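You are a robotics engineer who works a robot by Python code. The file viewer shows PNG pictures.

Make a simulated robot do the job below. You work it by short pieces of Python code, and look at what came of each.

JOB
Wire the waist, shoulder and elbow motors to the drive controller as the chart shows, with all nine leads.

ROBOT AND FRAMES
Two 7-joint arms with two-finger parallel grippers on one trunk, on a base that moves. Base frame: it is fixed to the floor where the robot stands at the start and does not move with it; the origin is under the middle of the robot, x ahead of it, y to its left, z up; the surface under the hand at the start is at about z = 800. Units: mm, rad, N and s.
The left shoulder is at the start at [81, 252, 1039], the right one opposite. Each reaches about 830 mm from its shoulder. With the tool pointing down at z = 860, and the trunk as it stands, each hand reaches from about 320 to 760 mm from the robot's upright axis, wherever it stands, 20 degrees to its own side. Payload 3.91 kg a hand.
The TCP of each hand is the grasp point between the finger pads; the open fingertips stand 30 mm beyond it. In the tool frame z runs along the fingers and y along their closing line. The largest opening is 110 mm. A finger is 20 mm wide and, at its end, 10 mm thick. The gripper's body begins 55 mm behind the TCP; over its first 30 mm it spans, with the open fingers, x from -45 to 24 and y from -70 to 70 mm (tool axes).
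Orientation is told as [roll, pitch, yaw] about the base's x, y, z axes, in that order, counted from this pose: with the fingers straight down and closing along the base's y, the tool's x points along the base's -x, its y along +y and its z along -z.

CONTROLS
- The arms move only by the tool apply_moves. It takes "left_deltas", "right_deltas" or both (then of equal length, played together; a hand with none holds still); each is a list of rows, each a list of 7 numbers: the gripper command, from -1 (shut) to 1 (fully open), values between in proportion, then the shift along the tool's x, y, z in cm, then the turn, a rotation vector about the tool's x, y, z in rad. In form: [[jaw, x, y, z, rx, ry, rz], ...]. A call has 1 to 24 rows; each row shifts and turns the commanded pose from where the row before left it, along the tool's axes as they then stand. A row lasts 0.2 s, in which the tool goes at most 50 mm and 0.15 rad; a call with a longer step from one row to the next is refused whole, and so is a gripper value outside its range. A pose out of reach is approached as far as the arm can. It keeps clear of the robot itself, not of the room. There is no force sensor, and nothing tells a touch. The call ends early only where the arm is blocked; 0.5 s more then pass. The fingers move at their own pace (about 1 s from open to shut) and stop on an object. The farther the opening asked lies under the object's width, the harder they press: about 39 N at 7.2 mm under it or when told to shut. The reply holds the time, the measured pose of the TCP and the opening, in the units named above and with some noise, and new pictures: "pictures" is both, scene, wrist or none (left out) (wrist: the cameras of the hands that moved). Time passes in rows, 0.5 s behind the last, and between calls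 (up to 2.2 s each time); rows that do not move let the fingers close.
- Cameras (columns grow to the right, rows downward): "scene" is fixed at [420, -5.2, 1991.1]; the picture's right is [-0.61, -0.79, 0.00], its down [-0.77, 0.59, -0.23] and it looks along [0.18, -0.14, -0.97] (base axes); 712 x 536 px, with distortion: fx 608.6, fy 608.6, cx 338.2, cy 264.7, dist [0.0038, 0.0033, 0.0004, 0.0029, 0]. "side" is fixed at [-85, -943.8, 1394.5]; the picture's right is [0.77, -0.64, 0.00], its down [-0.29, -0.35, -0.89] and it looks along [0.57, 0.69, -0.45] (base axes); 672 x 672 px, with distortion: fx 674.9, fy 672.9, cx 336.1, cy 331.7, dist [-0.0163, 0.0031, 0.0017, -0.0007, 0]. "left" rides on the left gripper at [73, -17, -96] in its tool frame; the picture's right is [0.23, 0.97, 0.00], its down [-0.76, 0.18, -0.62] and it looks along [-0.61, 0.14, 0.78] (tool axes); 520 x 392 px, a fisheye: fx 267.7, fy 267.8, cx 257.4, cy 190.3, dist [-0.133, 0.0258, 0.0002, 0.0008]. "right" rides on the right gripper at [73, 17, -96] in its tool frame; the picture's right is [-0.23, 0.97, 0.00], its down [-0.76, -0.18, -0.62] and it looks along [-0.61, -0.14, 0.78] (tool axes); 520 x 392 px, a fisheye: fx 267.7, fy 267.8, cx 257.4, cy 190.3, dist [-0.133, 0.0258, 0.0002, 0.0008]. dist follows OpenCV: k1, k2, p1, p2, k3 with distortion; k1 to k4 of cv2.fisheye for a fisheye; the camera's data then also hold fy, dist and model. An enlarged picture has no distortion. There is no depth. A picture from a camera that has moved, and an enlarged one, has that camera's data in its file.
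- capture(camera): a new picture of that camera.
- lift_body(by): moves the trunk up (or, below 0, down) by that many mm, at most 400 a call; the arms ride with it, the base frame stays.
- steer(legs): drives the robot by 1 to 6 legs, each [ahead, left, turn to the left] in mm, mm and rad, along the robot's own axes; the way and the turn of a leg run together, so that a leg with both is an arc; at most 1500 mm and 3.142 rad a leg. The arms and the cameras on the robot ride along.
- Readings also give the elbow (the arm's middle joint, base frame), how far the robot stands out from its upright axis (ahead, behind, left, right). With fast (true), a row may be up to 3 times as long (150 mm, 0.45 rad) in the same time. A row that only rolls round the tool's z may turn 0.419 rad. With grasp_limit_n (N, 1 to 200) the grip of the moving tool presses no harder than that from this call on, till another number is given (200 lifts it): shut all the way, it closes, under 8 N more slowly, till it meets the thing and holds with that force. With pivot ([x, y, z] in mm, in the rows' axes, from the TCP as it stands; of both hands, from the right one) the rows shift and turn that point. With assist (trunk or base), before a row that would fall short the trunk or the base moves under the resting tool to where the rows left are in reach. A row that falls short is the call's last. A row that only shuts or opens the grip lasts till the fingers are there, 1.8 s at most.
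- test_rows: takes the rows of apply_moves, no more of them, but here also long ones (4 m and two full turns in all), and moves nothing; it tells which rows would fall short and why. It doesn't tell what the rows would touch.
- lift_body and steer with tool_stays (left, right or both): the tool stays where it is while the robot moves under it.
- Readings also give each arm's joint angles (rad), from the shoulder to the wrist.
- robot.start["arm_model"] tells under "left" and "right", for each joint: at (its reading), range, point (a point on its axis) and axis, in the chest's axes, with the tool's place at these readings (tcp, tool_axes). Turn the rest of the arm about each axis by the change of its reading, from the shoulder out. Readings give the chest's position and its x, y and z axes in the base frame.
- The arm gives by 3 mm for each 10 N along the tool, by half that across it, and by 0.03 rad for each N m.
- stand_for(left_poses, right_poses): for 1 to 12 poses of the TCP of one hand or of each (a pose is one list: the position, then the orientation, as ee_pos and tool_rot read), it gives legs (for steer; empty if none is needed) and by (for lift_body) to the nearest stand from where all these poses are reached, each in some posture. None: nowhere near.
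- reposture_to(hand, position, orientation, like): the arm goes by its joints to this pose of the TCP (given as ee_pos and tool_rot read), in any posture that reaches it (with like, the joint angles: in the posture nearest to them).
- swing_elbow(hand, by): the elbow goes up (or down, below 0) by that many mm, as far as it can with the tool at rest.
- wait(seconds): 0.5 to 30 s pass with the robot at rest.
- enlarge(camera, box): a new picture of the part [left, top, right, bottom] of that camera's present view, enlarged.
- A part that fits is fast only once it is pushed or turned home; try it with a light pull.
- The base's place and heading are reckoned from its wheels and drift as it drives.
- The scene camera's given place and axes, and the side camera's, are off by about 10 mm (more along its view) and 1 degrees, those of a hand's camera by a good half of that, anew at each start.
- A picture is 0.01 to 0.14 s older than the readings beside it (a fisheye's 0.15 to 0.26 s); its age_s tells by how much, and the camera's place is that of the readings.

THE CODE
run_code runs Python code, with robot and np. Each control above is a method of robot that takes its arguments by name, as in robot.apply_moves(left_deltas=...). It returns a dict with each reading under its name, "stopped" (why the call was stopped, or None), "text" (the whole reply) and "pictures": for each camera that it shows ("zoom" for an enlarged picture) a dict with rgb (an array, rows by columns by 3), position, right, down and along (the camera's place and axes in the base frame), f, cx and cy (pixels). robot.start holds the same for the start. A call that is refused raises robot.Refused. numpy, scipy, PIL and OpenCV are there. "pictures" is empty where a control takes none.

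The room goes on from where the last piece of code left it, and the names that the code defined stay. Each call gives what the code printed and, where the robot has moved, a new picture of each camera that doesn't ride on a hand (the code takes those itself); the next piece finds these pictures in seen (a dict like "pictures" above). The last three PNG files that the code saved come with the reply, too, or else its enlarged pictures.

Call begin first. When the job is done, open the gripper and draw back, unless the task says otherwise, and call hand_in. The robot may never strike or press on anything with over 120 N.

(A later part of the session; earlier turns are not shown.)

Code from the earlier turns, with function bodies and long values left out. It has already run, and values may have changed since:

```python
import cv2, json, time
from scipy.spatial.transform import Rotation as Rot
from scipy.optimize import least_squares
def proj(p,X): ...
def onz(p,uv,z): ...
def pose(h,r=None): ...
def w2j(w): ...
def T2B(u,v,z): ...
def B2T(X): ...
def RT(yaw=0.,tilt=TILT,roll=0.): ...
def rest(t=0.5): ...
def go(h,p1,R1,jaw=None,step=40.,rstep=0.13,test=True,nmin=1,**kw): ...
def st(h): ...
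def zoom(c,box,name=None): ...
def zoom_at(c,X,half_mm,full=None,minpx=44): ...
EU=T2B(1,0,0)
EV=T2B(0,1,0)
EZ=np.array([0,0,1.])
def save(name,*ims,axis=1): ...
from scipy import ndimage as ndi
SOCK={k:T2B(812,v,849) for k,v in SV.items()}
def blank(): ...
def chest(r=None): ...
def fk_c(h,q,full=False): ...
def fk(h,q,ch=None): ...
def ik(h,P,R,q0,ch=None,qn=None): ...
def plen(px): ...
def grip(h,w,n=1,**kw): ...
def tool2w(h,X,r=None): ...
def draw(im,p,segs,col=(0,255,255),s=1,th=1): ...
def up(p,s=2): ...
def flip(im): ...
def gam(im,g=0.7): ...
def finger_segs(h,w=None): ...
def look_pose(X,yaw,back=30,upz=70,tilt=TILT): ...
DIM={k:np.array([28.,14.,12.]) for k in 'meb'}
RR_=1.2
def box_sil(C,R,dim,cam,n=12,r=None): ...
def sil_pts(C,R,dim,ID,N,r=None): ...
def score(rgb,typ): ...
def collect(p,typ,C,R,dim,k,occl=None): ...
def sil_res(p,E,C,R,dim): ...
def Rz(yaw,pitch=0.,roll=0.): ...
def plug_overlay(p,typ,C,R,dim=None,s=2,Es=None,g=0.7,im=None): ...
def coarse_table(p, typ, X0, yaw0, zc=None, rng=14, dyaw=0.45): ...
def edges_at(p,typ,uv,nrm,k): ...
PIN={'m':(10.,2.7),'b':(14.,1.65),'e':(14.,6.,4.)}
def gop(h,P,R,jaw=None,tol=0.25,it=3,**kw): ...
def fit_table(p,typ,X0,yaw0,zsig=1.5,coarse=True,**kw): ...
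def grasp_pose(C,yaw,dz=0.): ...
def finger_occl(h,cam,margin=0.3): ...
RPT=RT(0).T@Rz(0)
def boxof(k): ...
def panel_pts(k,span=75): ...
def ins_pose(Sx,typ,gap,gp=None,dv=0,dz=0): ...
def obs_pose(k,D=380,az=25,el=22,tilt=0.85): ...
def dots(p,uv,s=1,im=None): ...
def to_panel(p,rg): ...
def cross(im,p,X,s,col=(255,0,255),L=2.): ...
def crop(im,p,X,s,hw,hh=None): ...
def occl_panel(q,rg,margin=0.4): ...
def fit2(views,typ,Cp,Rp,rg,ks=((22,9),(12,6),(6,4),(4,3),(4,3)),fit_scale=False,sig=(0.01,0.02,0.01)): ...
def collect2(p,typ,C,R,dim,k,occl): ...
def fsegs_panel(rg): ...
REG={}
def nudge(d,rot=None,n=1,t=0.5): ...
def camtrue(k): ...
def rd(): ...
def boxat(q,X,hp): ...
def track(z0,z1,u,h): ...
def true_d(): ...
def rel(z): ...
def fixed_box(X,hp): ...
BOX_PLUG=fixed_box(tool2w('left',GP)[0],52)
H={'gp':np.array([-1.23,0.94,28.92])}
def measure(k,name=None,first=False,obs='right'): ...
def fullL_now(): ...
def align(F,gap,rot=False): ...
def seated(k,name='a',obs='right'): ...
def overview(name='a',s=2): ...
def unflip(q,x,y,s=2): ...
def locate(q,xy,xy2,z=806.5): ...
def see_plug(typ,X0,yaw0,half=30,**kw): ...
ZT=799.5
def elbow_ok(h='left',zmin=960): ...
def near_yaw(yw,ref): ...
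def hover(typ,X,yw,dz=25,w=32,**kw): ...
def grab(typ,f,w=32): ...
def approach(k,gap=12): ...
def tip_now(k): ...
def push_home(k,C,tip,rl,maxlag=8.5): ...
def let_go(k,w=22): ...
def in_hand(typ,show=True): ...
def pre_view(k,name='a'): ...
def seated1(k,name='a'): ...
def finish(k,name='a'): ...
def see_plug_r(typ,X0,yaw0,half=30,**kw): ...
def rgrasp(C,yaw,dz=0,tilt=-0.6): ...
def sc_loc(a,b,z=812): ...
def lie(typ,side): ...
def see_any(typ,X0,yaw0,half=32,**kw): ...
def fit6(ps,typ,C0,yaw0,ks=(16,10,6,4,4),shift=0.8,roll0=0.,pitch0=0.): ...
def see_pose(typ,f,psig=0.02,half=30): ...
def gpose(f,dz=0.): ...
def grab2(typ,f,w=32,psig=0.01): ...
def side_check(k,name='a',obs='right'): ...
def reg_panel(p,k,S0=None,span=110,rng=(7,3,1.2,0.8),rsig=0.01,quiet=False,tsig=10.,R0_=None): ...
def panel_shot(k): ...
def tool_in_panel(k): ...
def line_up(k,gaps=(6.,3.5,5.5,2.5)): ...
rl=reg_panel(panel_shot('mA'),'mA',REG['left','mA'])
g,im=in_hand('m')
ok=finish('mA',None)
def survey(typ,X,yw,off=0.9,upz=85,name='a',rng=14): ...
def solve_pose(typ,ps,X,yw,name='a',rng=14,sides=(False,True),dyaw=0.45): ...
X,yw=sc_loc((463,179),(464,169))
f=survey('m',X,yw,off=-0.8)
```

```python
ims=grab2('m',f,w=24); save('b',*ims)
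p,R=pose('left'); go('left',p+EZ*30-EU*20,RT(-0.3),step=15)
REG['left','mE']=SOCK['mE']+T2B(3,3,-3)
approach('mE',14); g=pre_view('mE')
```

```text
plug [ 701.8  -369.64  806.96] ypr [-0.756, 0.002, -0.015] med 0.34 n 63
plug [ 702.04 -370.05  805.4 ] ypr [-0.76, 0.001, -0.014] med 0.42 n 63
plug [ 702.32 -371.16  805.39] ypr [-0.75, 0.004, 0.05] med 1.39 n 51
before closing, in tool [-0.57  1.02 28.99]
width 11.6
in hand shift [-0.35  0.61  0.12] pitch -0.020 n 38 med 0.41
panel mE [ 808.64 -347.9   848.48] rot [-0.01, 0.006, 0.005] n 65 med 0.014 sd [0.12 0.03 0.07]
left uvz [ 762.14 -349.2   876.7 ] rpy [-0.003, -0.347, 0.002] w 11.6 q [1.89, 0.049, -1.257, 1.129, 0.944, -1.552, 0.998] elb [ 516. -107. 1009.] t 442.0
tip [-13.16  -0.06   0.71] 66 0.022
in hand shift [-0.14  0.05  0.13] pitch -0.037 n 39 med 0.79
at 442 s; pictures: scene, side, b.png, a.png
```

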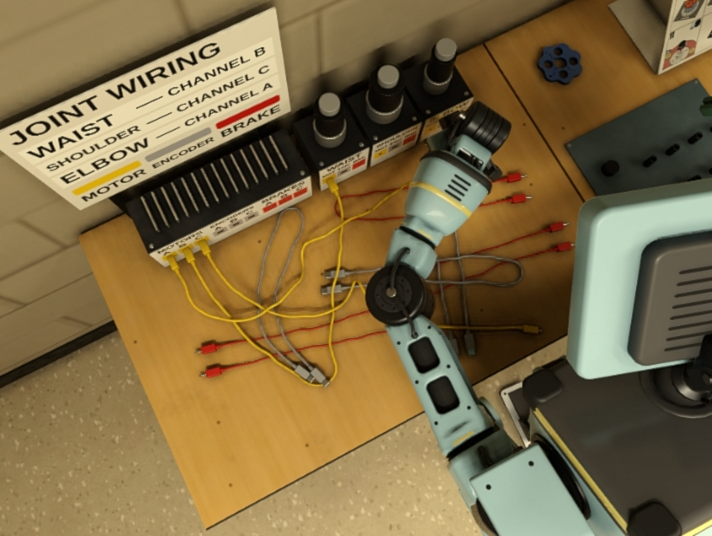

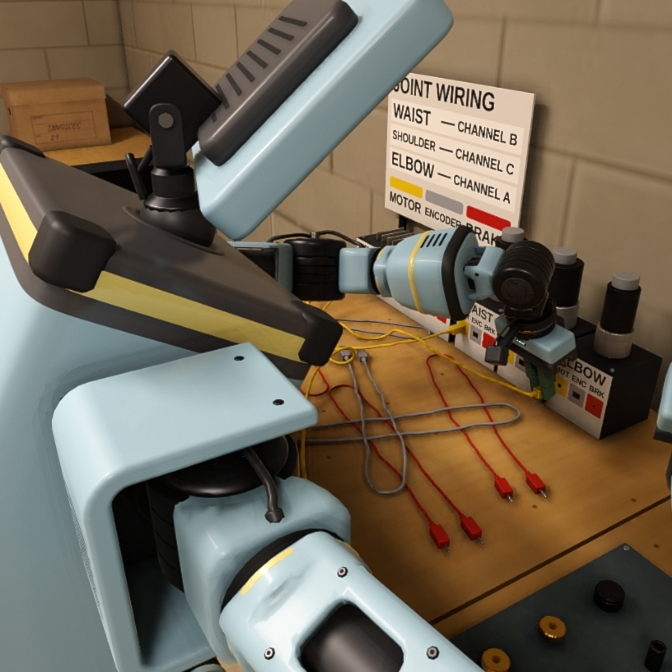

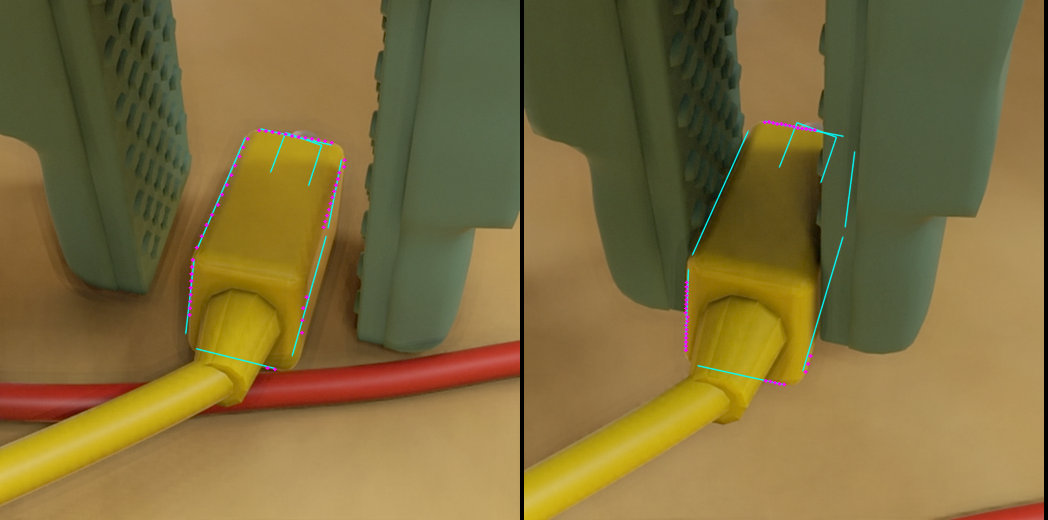

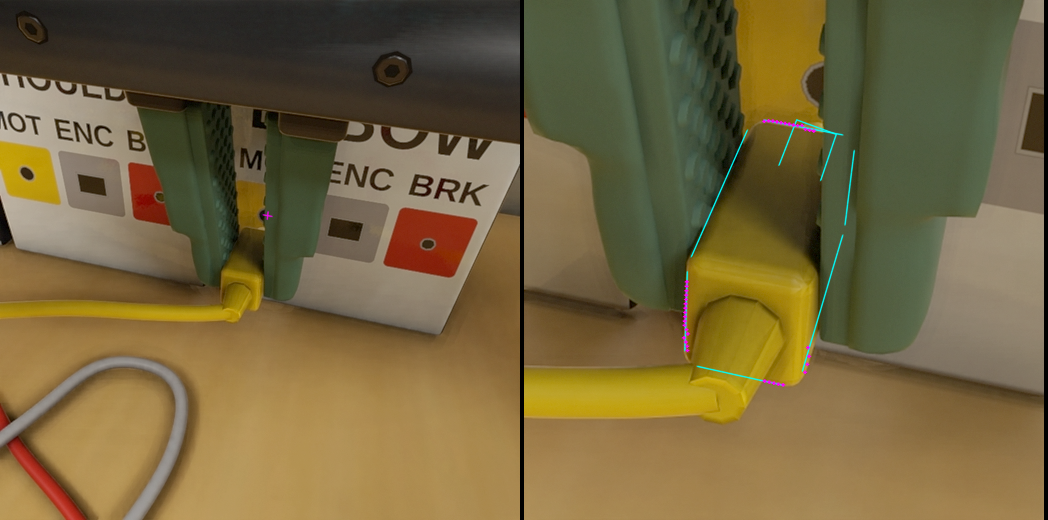

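```python
go('right',*obs_pose('mE')); elbow_ok('right',990); rest(0.6); st('right')
print(H['gp']); F=measure('mE','b',True); side_check('mE')
```

```text
right uvz [ 725.   -567.81  988.2 ] rpy [-0.006, -0.847, 1.137] w 5.8 q [1.963, 0.949, -1.241, 1.599, 1.916, -1.037, -0.583] elb [ 404. -848. 1054.] t 444.3
[-0.28  1.51 28.76]
fit2 C [-38.8   -0.77   2.39] rot [0.003, 0.006, -0.002] tip [-14.98  -0.82   2.24] scale 1.000 n [41, 31] med 0.039
   in hand [ 1.46  0.95 25.86] | panel L [ 808.3 -347.2  849.4] 54 0.02 R 108 0.02
tip [-13.21   0.07   0.67] px/mm 12.8
at 444 s; pictures: scene, side, b.png, a.png
```

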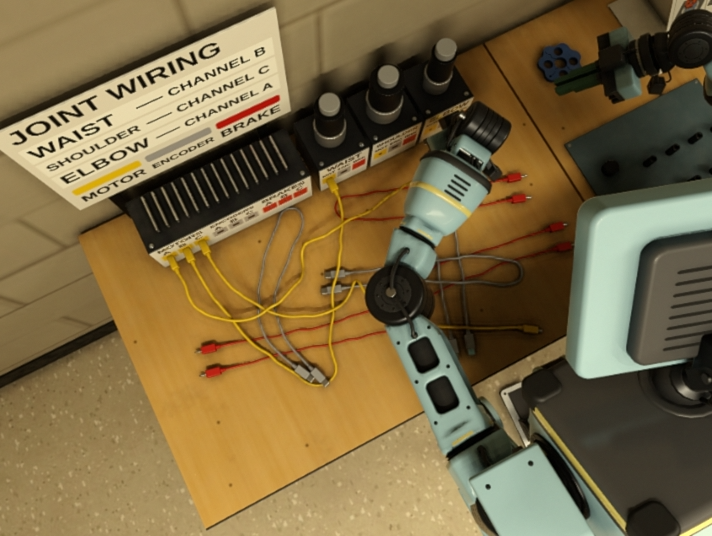

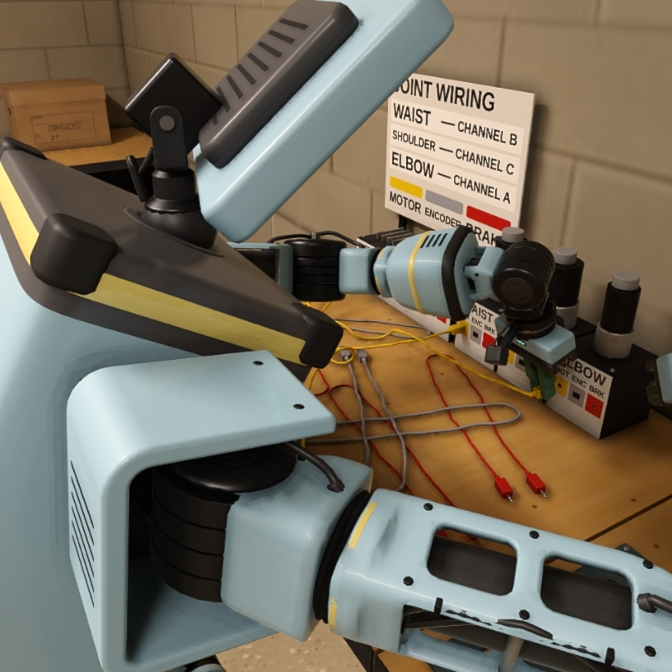

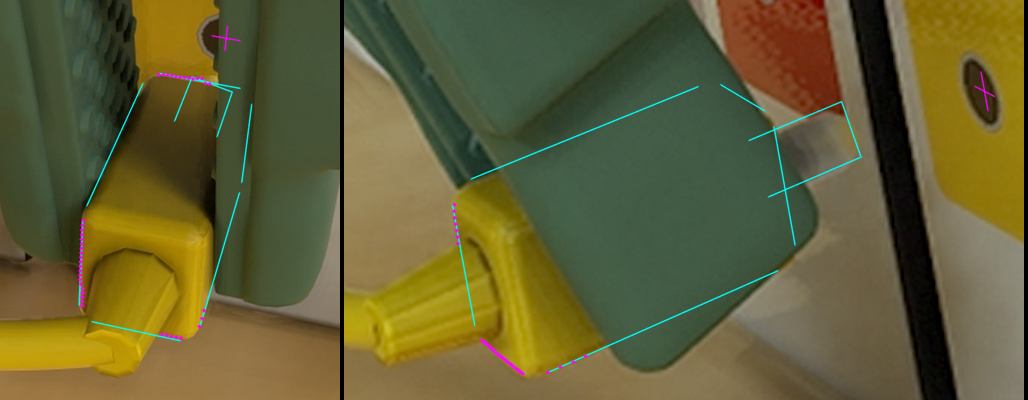

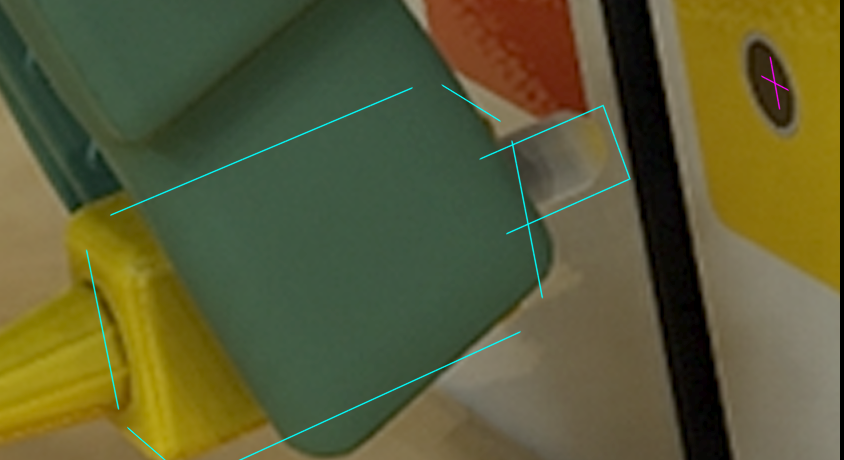

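```python
def in_hand(typ):
    ph=rel(zoom('left',BOX_PLUG)); p,R=pose('left'); g0=H['gp'].copy(); g0[1]=0.95; x=np.zeros(4); oc=finger_occl('left',ph['position'],0.4)
    def PR(x): return p+R@g0+R@RPT@x[:3], R@RPT@Rot.from_rotvec([0,x[3],0]).as_matrix()
    for k in(16,10,6,4):
        E=collect2(ph,typ,*PR(x),DIM[typ],k,oc)
        def fn(x):
            r=sil_res(ph,E,*PR(x),DIM[typ])/0.7; fs=k/4
            return np.r_[np.sign(r)*fs*np.sqrt(np.log1p((r/fs)**2)),x/[1.5,0.02,1.0,0.01]]
        s_=least_squares(fn,x,x_scale=[1,1,1,.01]); x=s_.x
    g=g0+RPT@x[:3]
    print('in hand',g,'shift',x[:3],'pitch %.3f n %d med %.2f'%(x[3],len(E['uv']),np.median(np.abs(s_.fun[:-4]))*0.7))
    return g,flip(plug_overlay(ph,typ,*PR(x),s=1,g=0.6,Es=E))
in_hand('m'); H['gp']=F['gp'].copy(); in_hand('m')
ok=finish('mE',None)
if ok:
    z=zoom_at('right',REG['right','mE']-EU*14,40); save('a',flip(gam(up(z,2))[200:840]))
```

```text
in hand [ 1.32  0.96 25.84] shift [-2.5   0.01  2.19] pitch 0.020 n 40 med 0.34
in hand [ 1.36  0.96 25.8 ] shift [0.07 0.01 0.09] pitch 0.022 n 41 med 0.34
  tip [-2.1   0.13 -0.06] aim [-2.42  0.03 -0.01] spread [0.4  0.27 0.11] 66 sd [0.32 0.11 0.2 ]
  push C [-21.81   0.79   0.67] in 2.0 lag 1.0 pitch -0.341
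  push C [-20.2    0.78   0.85] in 3.6 lag 2.9 pitch -0.338
  push C [-16.63   0.74   0.83] in 7.2 lag 2.8 pitch -0.338
  push C [-15.08   0.66   0.91] in 8.7 lag 4.8 pitch -0.334
  push C [-15.1    0.69   1.04] in 8.7 lag 6.8 pitch -0.332
  light pull C [-15.11   0.73   0.62] -0.352
home: True
seated mE [-14.33   0.38  -0.  ] [-0.02, 0.035, -0.01] 68
at 460 s; pictures: scene, side, a.png
```

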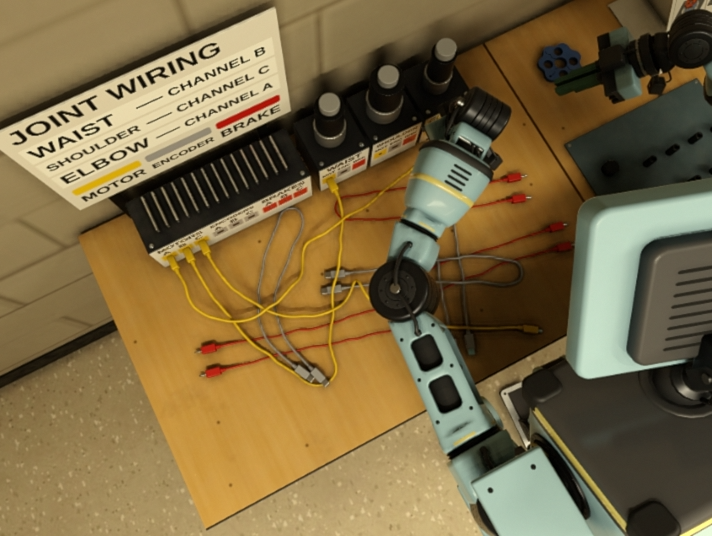

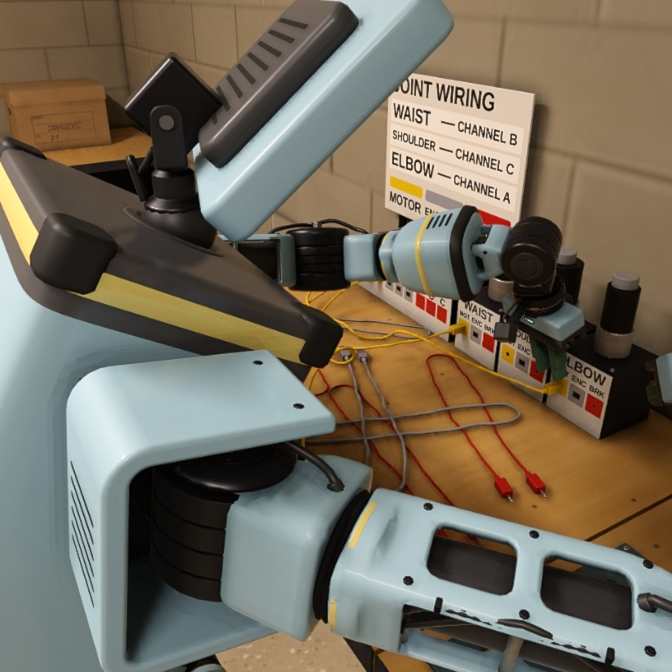

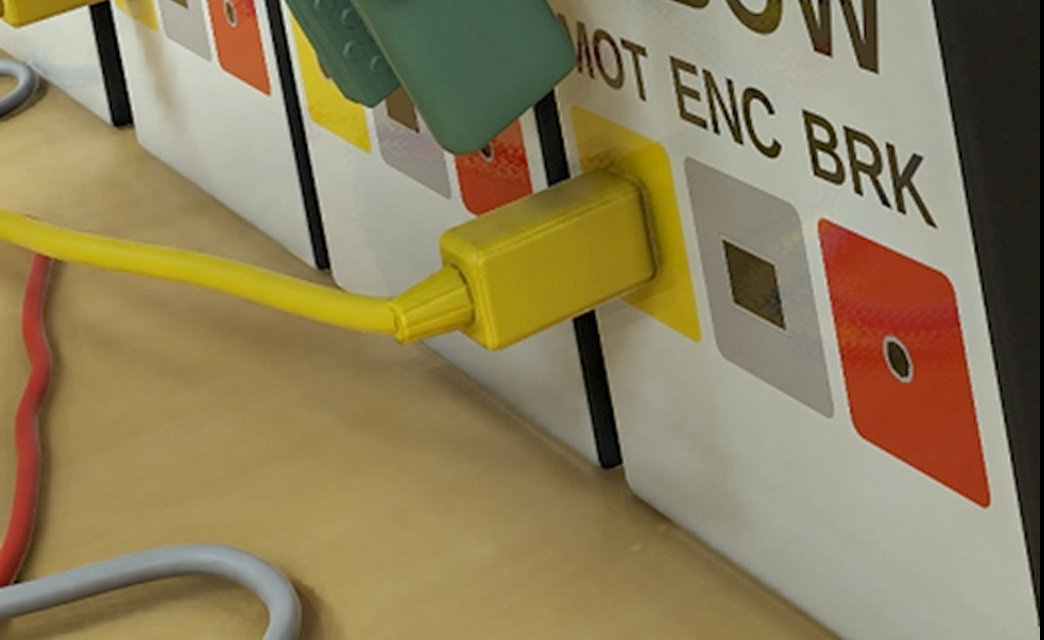

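```python
go('right',T2B(600,-700,1060),RT(0.8,0.7))
go('left',T2B(680,-340,950),RT(0),jaw=w2j(40)); 
X,yw=sc_loc((531,329),(542,330)); print(B2T(X),yw)
go('left',T2B(480,-330,920),RT(-1.2))
f=survey('m',X,yw,off=0.8); st('left')
```

```text
[ 364.89 -334.55  806.  ] -2.144896459674507
Traceback (most recent call last):
  File "code67", line 6, in <module>
    f=survey('m',X,yw,off=0.8); st('left')
  File "code63", line 5, in survey
    go('left',*look_pose(X,y,back=0,upz=upz if i==0 else upz-10),jaw=w2j(70)); elbow_ok(); rest(0.6)
    ~~^^^^^^^^^^^^^^^^^^^^^^^^^^^^^^^^^^^^^^^^^^^^^^^^^^^^^^^^^^^^^^^^^^^^^^^
  File "code10", line 14, in go
    if 'every row is in reach' not in t['text']: raise RuntimeError(t['text'])
                                                 ^^^^^^^^^^^^^^^^^^^^^^^^^^^^^
RuntimeError: left hand would fall short: row 4 (row 4: joint 4 at its end (1 is at the shoulder); short by 22.0 mm and 0.017 rad; the last pose is in reach with the trunk moved by 50.0 mm; with assist the robot looks for a place from which the rows are in reach)
at 465 s; pictures: scene, side
```

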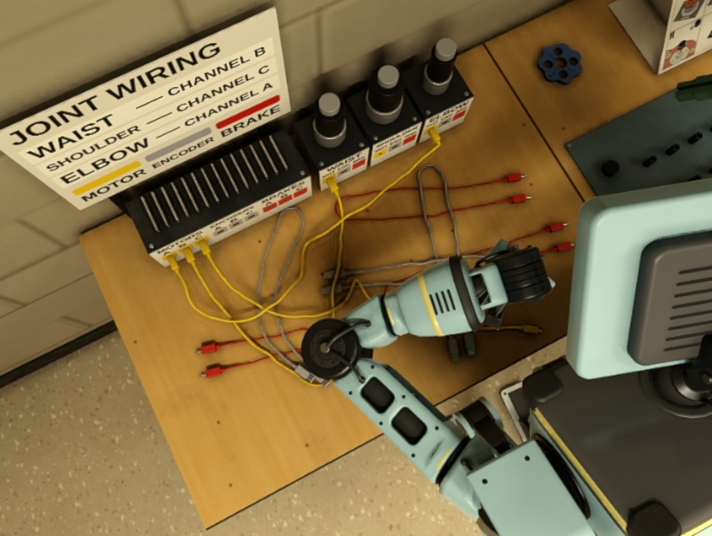

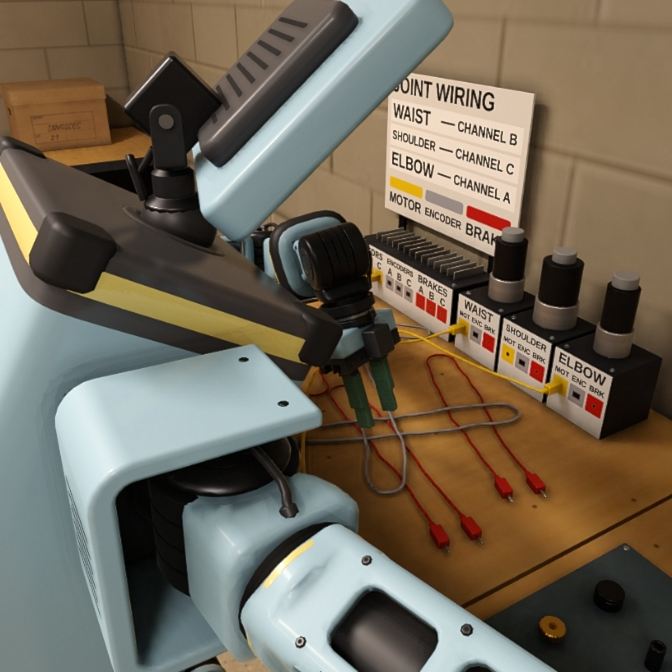

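```python
f=survey('m',X,yw,off=-0.8); st('left')
```

```text
elbow left [480.   2. 953.] -> [ 499.   10. 1014.]
flat ypr [-2.185, 0.042, 0.033] [[364.4, -337.3, 799.3], [367.4, -341.3, 798.3]] err 0.86 n 103
side ypr [-2.195, -0.001, -0.018] [[369.9, -334.9, 805.9], [369.8, -334.7, 805.4]] err 0.34 n 125
left uvz [ 364.25 -333.99  873.6 ] rpy [-0.005, -0.354, -2.145] w 69.5 q [1.911, 0.403, -1.494, 2.41, 1.497, -1.36, -0.155] elb [ 499.   10. 1014.] t 472.6
at 473 s; pictures: scene, side, a.png
```

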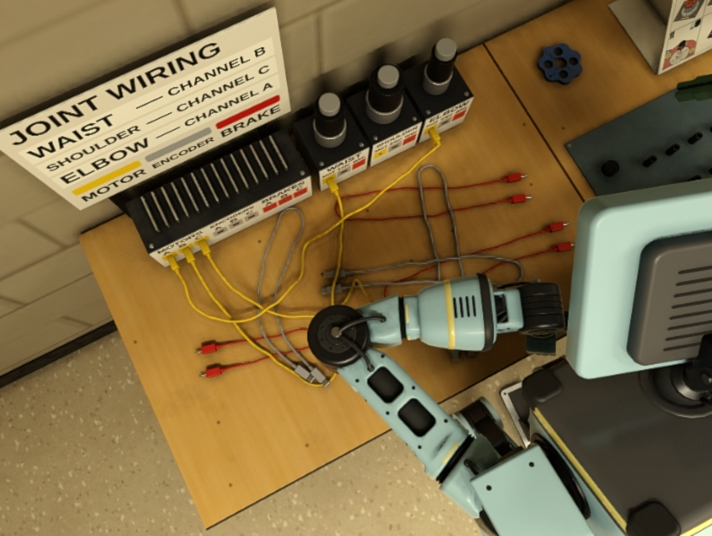

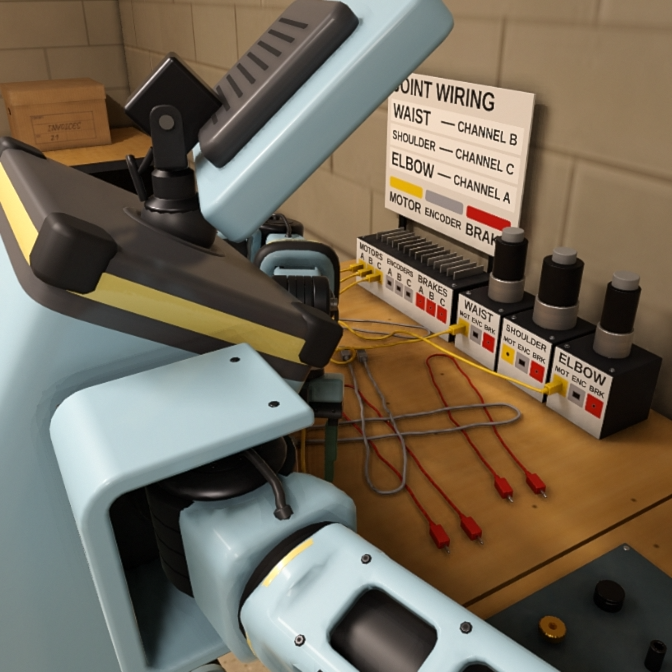

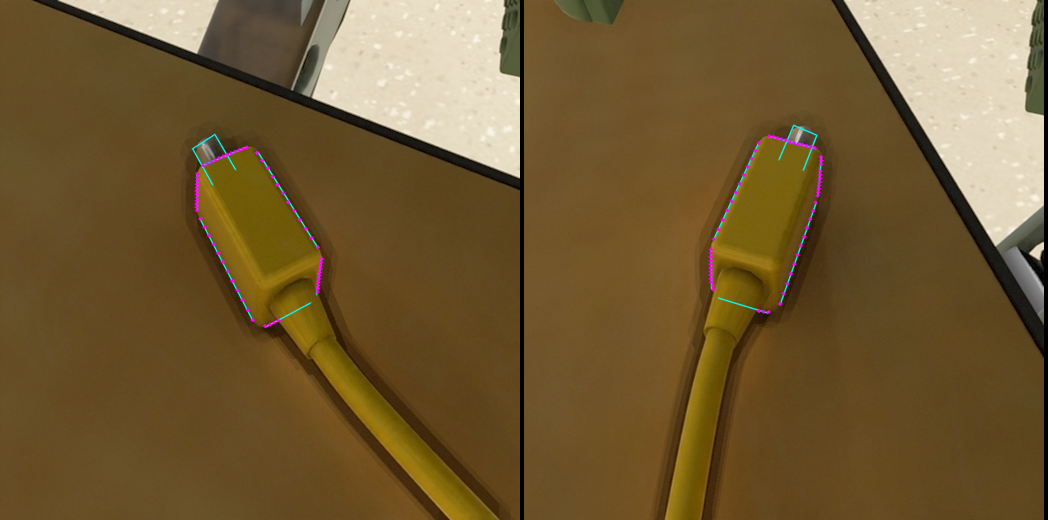

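```python
def approach(k,gap=11,high=32):
    Sx=REG.get(('left',k),SOCK[k]); P,R=ins_pose(Sx,k[0],gap+8,H['gp'])
    go('left',P+EZ*70-EU*30,R,step=25); elbow_ok(); go('left',P+EZ*high*0.6,R,step=15); rest(0.6); REG['left',k]=Sx
    rl=reg_panel(panel_shot(k),k,Sx,rng=(9,5,3,1.2,0.8),tsig=6); REG['left',k]=rl['S']; assert rl['n']>35 and rl['med']<0.08
    R=rl['R']@RPT.T; P=rl['S']-rl['R'][:,0]*(DIM[k[0]][0]/2+PIN[k[0]][0]+gap)-R@H['gp']
    go('left',P,R,step=8); rest(0.6); st('left')
def guess(k,ref): REG['left',k]=REG['left',ref]+SOCK[k]-SOCK[ref]+EV*((B2T(SOCK[k]-SOCK[ref])[1])*0.006)
ims=grab2('m',f,w=30); save('b',*ims)
go('left',T2B(460,-340,950),RT(-1.7),step=25); go('left',T2B(620,-280,980),RT(-0.5),step=25)
guess('mS','mE'); approach('mS'); g=pre_view('mS')
```

```text
plug [ 371.91 -336.29  805.93] ypr [-2.203, -0.001, -0.017] med 0.30 n 63
plug [ 373.61 -332.68  810.12] ypr [-2.299, -0.001, -0.017] med 0.86 n 28
Traceback (most recent call last):
  File "code69", line 9, in <module>
    ims=grab2('m',f,w=30); save('b',*ims)
  File "code57", line 14, in grab2
    go('left',*gpose(f,8),step=15); rest(0.6); f=see_pose(typ,f,psig); assert f['med']<0.9 and f['n']>30
                                                                              ^^^^^^^^^^^^^^^^^^^^^^^^^^
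AssertionError
at 475 s; pictures: scene, side, 1165_zoom.png, 1169_zoom.png
```

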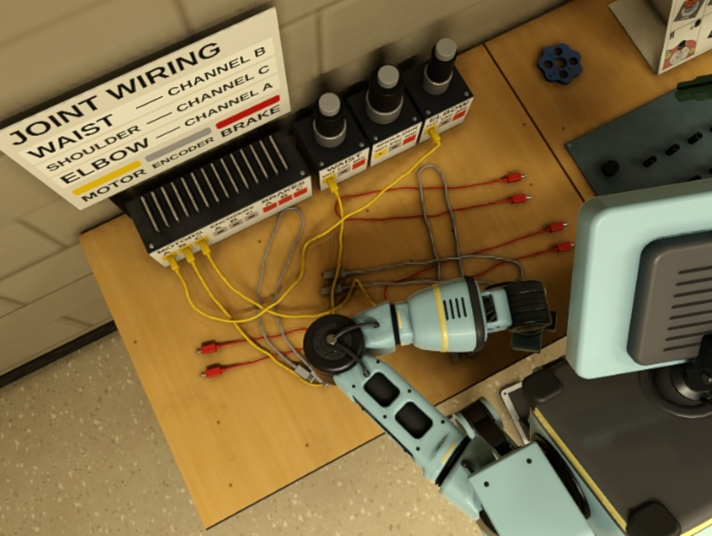

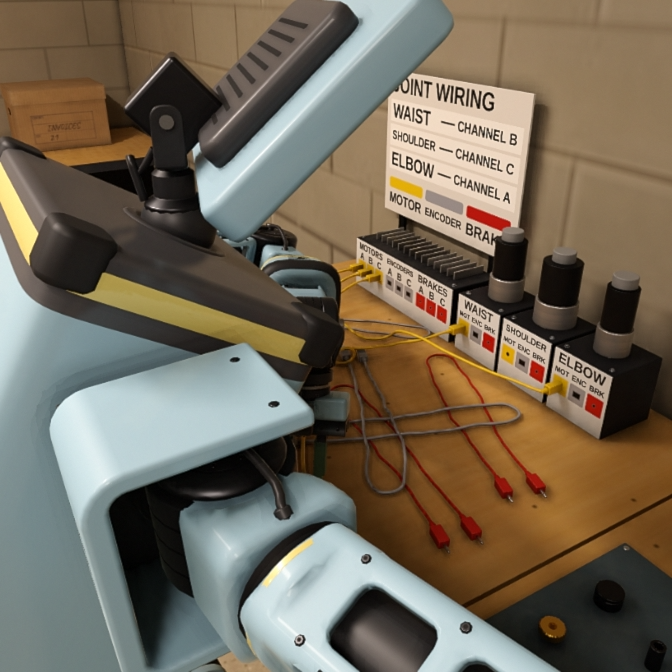

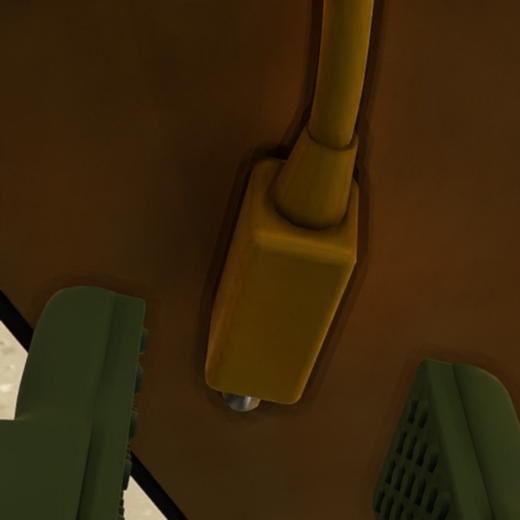

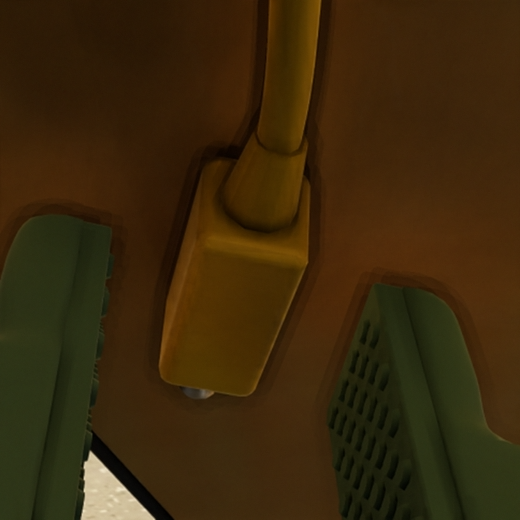

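```python
def best_start(p,typ,C,R,span=3.0):
    d=C-p['position']; d/=np.linalg.norm(d); e1=np.cross(d,EZ); e1/=np.linalg.norm(e1); e2=np.cross(d,e1)
    sc_=cv2.GaussianBlur(score(p['rgb'],typ),(0,0),1.5); ID,N,Tg=box_sil(C,R,DIM[typ],p['position']); X=sil_pts(C,R,DIM[typ],ID,N); Nw=N@R.T
    best=(-9,C)
    for a in np.arange(-span,span+.01,0.3):
        for b in np.arange(-span,span+.01,0.3):
            o=a*e1+b*e2; ui=proj(p,X+o-Nw*0.5).astype(np.float32); uo=proj(p,X+o+Nw*0.5).astype(np.float32)
            v=np.clip(cv2.remap(sc_,ui[:,:1],ui[:,1:],cv2.INTER_LINEAR)-cv2.remap(sc_,uo[:,:1],uo[:,1:],cv2.INTER_LINEAR),-0.15,0.15).mean()
            if v>best[0]: best=(v,C+o)
    return best[1]
def see_pose(typ,f,psig=0.02,half=30):
    p=rel(zoom_at('left',f['C'],half,fullL_now())); y=np.r_[f['yaw'],f.get('pitch',0),f.get('roll',0),f['C']]; y0=y.copy(); z0=f.get('z0',f['C'][2])
    y[3:]=best_start(p,typ,y[3:],Rz(*y[:3]))
    for k in(9,6,4,4):
        E=collect(p,typ,y[3:],Rz(*y[:3]),DIM[typ],k)
        def fn(y):
            r=sil_res(p,E,y[3:],Rz(*y[:3]),DIM[typ])/0.7; fs=k/3
            return np.r_[np.sign(r)*fs*np.sqrt(np.log1p((r/fs)**2)),(y[5]-z0)/0.6,(y[1:3]-y0[1:3])/psig*2,(y[0]-y0[0])/0.03]
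        s_=least_squares(fn,y,x_scale=[.01,.01,.01,1,1,1]); y=s_.x
    g=dict(C=y[3:],yaw=y[0],pitch=y[1],roll=y[2],z0=z0,E=E,med=np.median(np.abs(s_.fun))*0.7,n=len(E['uv']),p=p)
    print('plug',B2T(g['C']),'ypr',np.round(y[:3],3).tolist(),'med %.2f n %d'%(g['med'],g['n']))
    g['im']=flip(plug_overlay(p,typ,g['C'],Rz(*y[:3]),Es=E,s=1,g=0.6)); return g
ims=grab2('m',f,w=30); save('b',*ims)
go('left',T2B(460,-340,950),RT(-1.7),step=25); go('left',T2B(620,-280,980),RT(-0.5),step=25)
guess('mS','mE'); approach('mS'); g=pre_view('mS')
```

```text
plug [ 370.78 -334.64  806.03] ypr [-2.202, -0.002, -0.017] med 0.27 n 63
plug [ 370.41 -335.51  806.33] ypr [-2.203, -0.004, -0.015] med 0.29 n 60
plug [ 370.46 -335.99  807.21] ypr [-2.205, -0.005, -0.016] med 0.31 n 60
before closing, in tool [-0.63  1.21 28.31]
width 11.9
in hand [-0.5   0.96 28.2 ] shift [-0.16  0.01  0.06] pitch 0.021 n 33 med 0.40
panel mS [ 807.5  -233.66  849.24] rot [-0.003, 0.009, 0.019] n 73 med 0.036 sd [0.17 0.05 0.12]
left uvz [ 762.97 -235.91  874.6 ] rpy [-0.002, -0.338, 0.018] w 11.9 q [2.032, 0.379, -1.504, 1.37, 1.201, -1.408, 1.025] elb [ 505.    3. 1053.] t 491.2
tip [-11.75  -0.93  -0.13] 65 0.021
in hand [-0.42  0.95 27.8 ] shift [-0.21  0.    0.35] pitch 0.011 n 33 med 0.34
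at 491 s; pictures: scene, side, b.png, a.png
```

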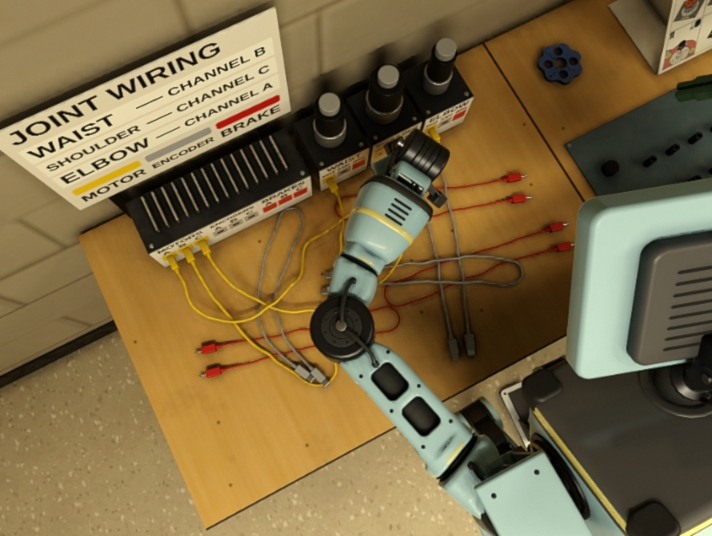

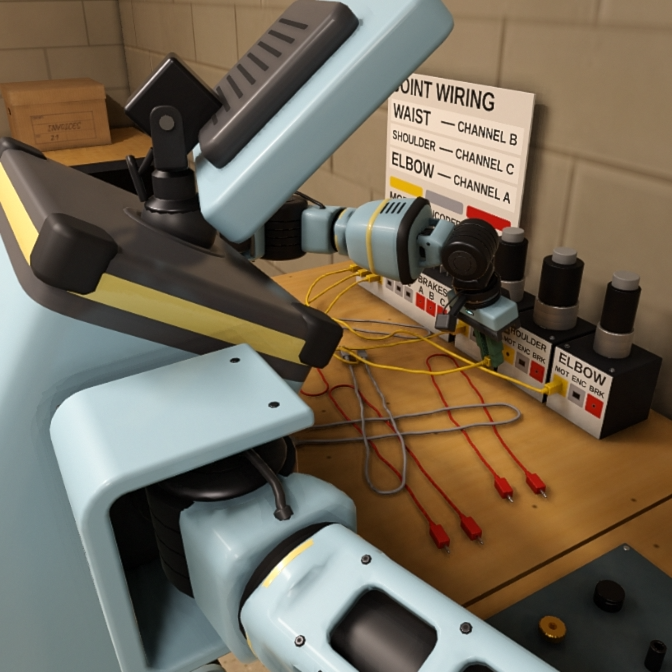

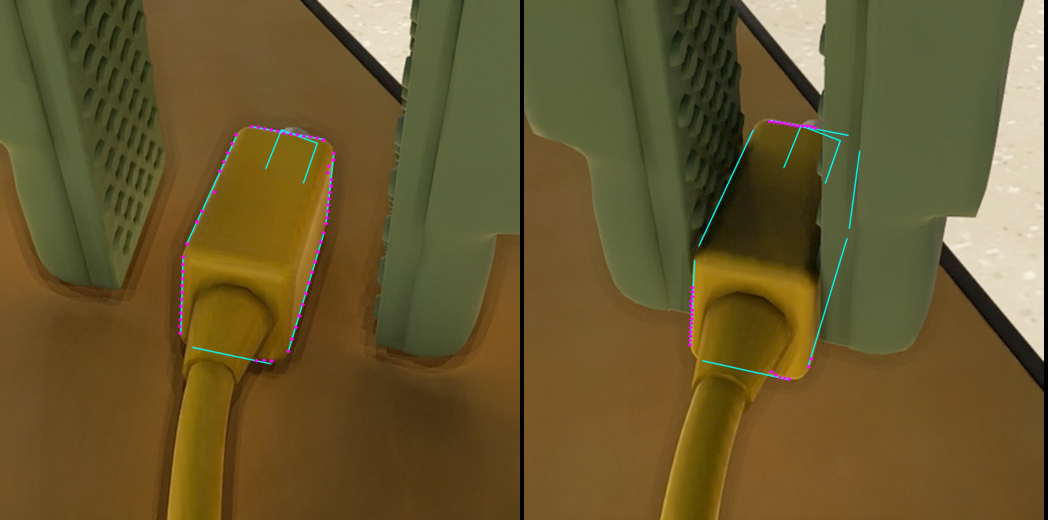

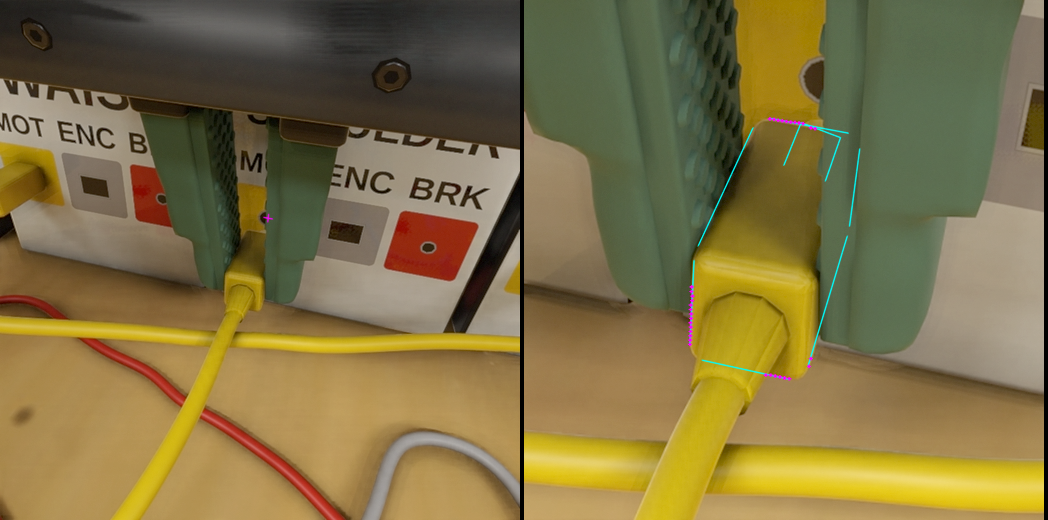

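```python
H['gp']=(H['gp']+g)/2
ok=finish('mS','b')
if ok:
    go('left',T2B(680,-200,980),RT(0),jaw=w2j(40)); go('left',T2B(600,300,1020),RT(0))
    z=zoom('scene',[160,130,560,430]); save('a',cv2.resize(gam(z['rgb'],0.8),None,fx=1.6,fy=1.6,interpolation=cv2.INTER_CUBIC)); ZS=z
```

```text
tip [-1.85  0.09 -0.23] aim [-2.37  0.02 -0.05] spread [0.3  0.15 0.1 ] 67 sd [0.32 0.11 0.21]
  push C [-22.03   0.45   0.56] in 1.8 lag 1.2 pitch -0.334
  push C [-19.93   0.35   0.78] in 3.9 lag 2.6 pitch -0.328
  push C [-17.01   0.33   0.84] in 6.8 lag 3.2 pitch -0.328
  push C [-14.91   0.39   0.92] in 8.9 lag 4.6 pitch -0.325
  push C [-14.89   0.37   0.97] in 8.9 lag 6.6 pitch -0.319
  light pull C [-15.02   0.41   0.6 ] -0.342
home: True
seated mS [-14.29   0.48  -0.01] [0.075, 0.059, 0.041] 74
at 512 s; pictures: scene, side, b.png, a.png
```

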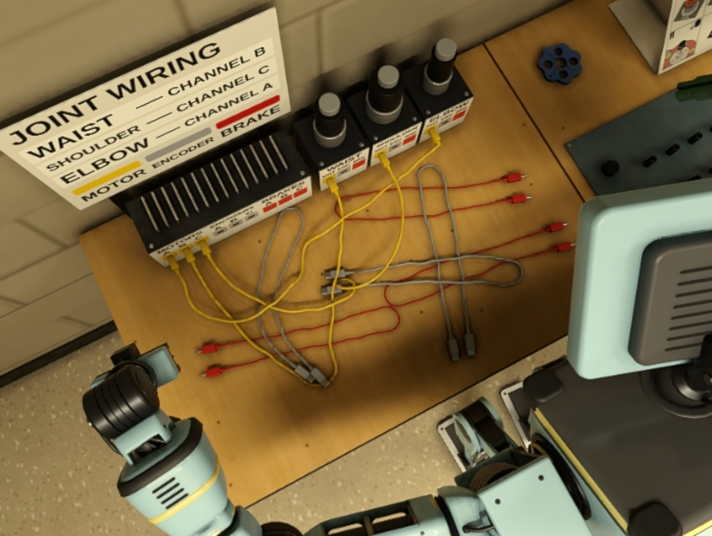

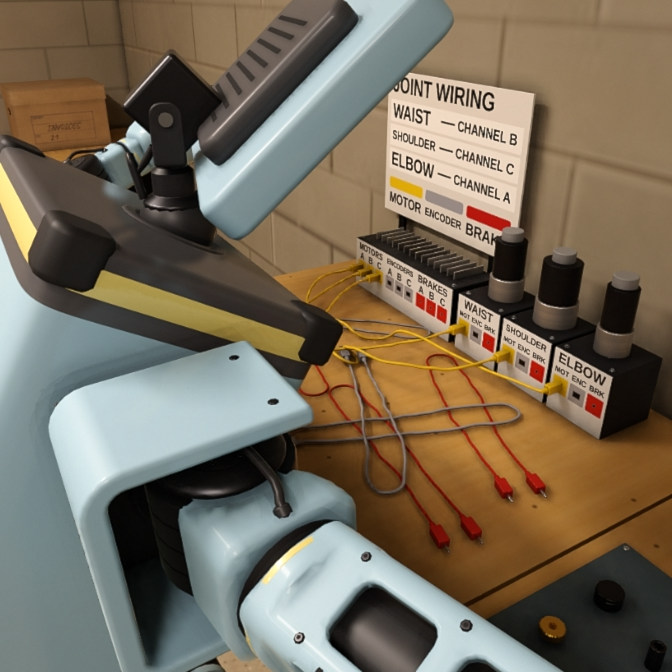

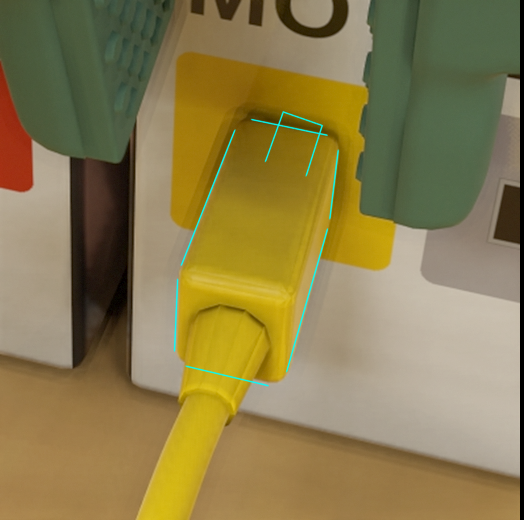

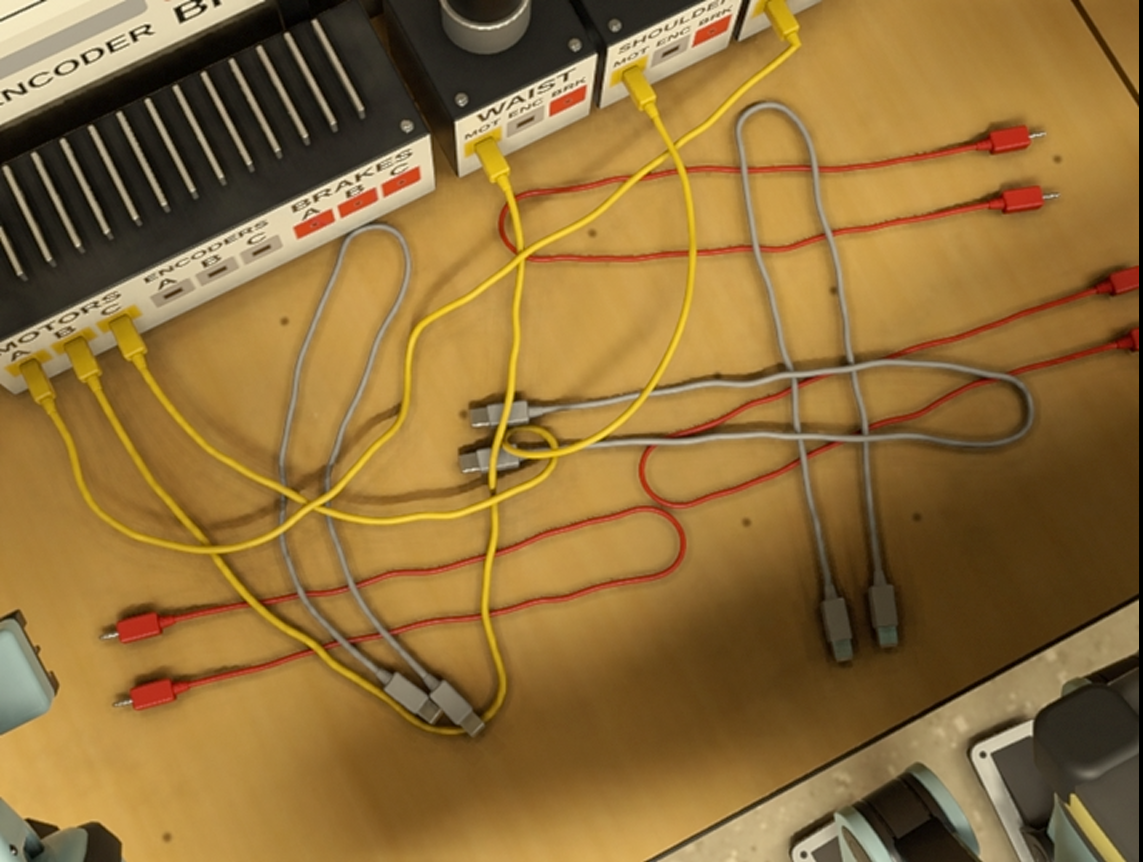

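```python
def zs_loc(px,s=1.6,z=803,Z=None):
    T_=B2T(onz(Z or ZS,np.array(px,float)/s,z)); T_[:,0]-=5; T_[:,1]-=2; return T_.round()
print(zs_loc([(509,412),(500,459),(530,428),(557,445),(510,440),(650,392),(693,250),(1031,410),(836,618),(883,602),(405,692),(450,700),(645,470),(683,545)],z=812))
X=T2B(620,-42,806)
go('left',T2B(600,100,980),RT(0.6)); go('left',*look_pose(X,1.2,back=20,upz=110),jaw=w2j(80)); rest(0.6); st('left')
v1=rel(zoom_at('left',X-EV*20,75,fullL_now())); save('a',flip(gam(up(v1,2),0.8)))
```

```text
[[ 638.  -55.  812.]
 [ 611.  -34.  812.]
 [ 621.  -63.  812.]
 [ 602.  -74.  812.]
 [ 620.  -47.  812.]
 [ 605. -149.  812.]
 [ 682. -226.  812.]
 [ 470. -378.  812.]
 [ 409. -185.  812.]
 [ 403. -219.  812.]
 [ 500.   96.  812.]
 [ 482.   71.  812.]
 [ 558. -119.  812.]
 [ 500. -117.  812.]]
left uvz [612.43 -61.68 912.8 ] rpy [0.001, -0.346, 1.201] w 79.8 q [2.096, 0.859, -1.504, 1.969, 1.316, -1.852, 2.265] elb [ 429.  140. 1076.] t 516.4
at 516 s; pictures: scene, side, a.png
```

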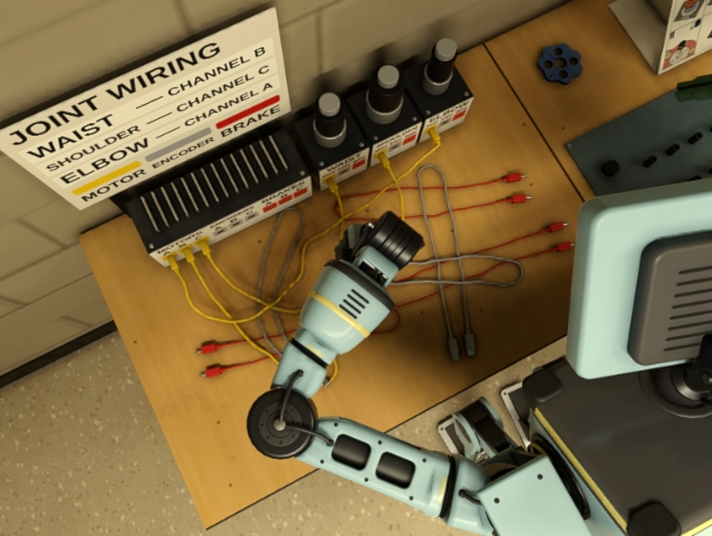

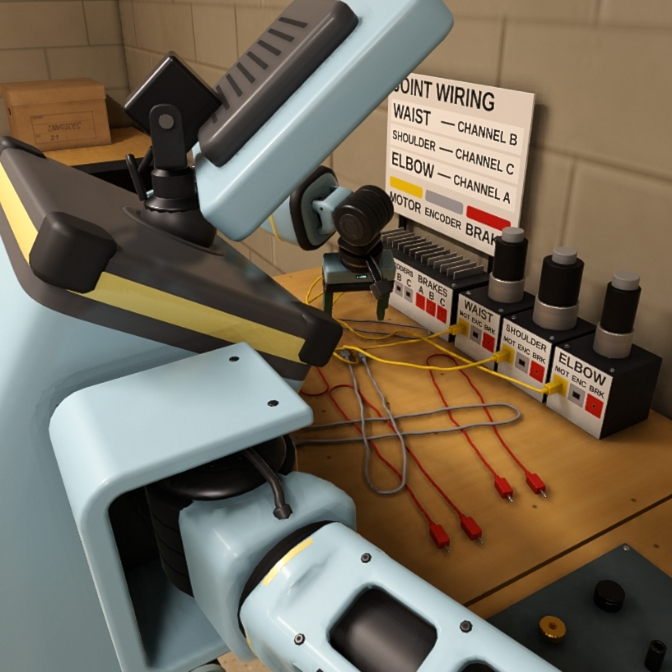

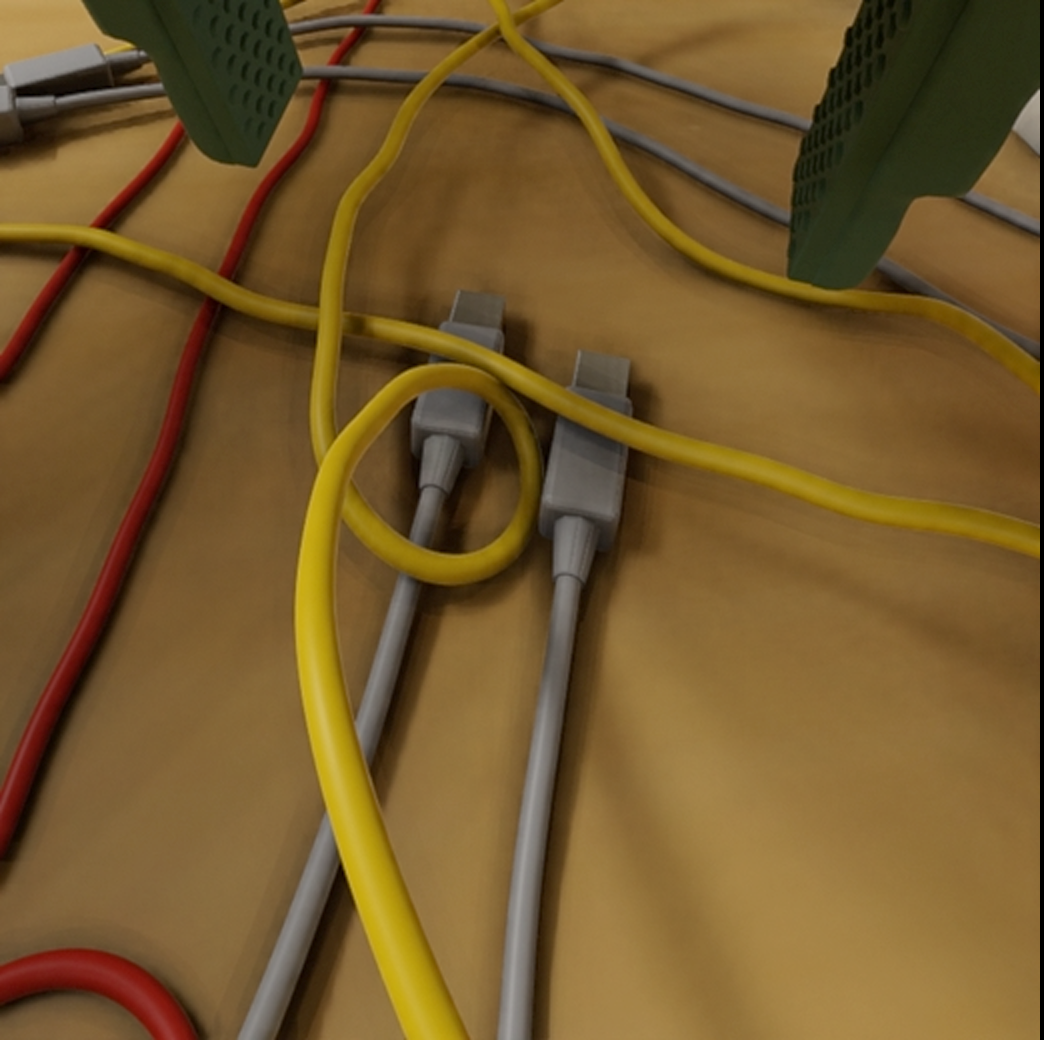

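```python
X=T2B(640,-55,806)
f=survey('e',X,1.2,off=-0.8,upz=100,rng=8); st('left')
```

```text
flat ypr [1.189, 0.044, 0.034] [[632.4, -61.4, 804.0], [631.7, -62.4, 806.4]] err 1.00 n 75
side ypr [1.14, 0.553, -0.151] [[629.3, -62.4, 809.4], [631.7, -61.9, 805.0]] err 0.92 n 81
left uvz [639.85 -55.93 890.6 ] rpy [0.0, -0.347, 1.2] w 69.7 q [2.07, 0.831, -1.532, 1.866, 1.264, -1.794, 2.201] elb [ 433.  131. 1066.] t 521.9
at 522 s; pictures: scene, side, a.png
```

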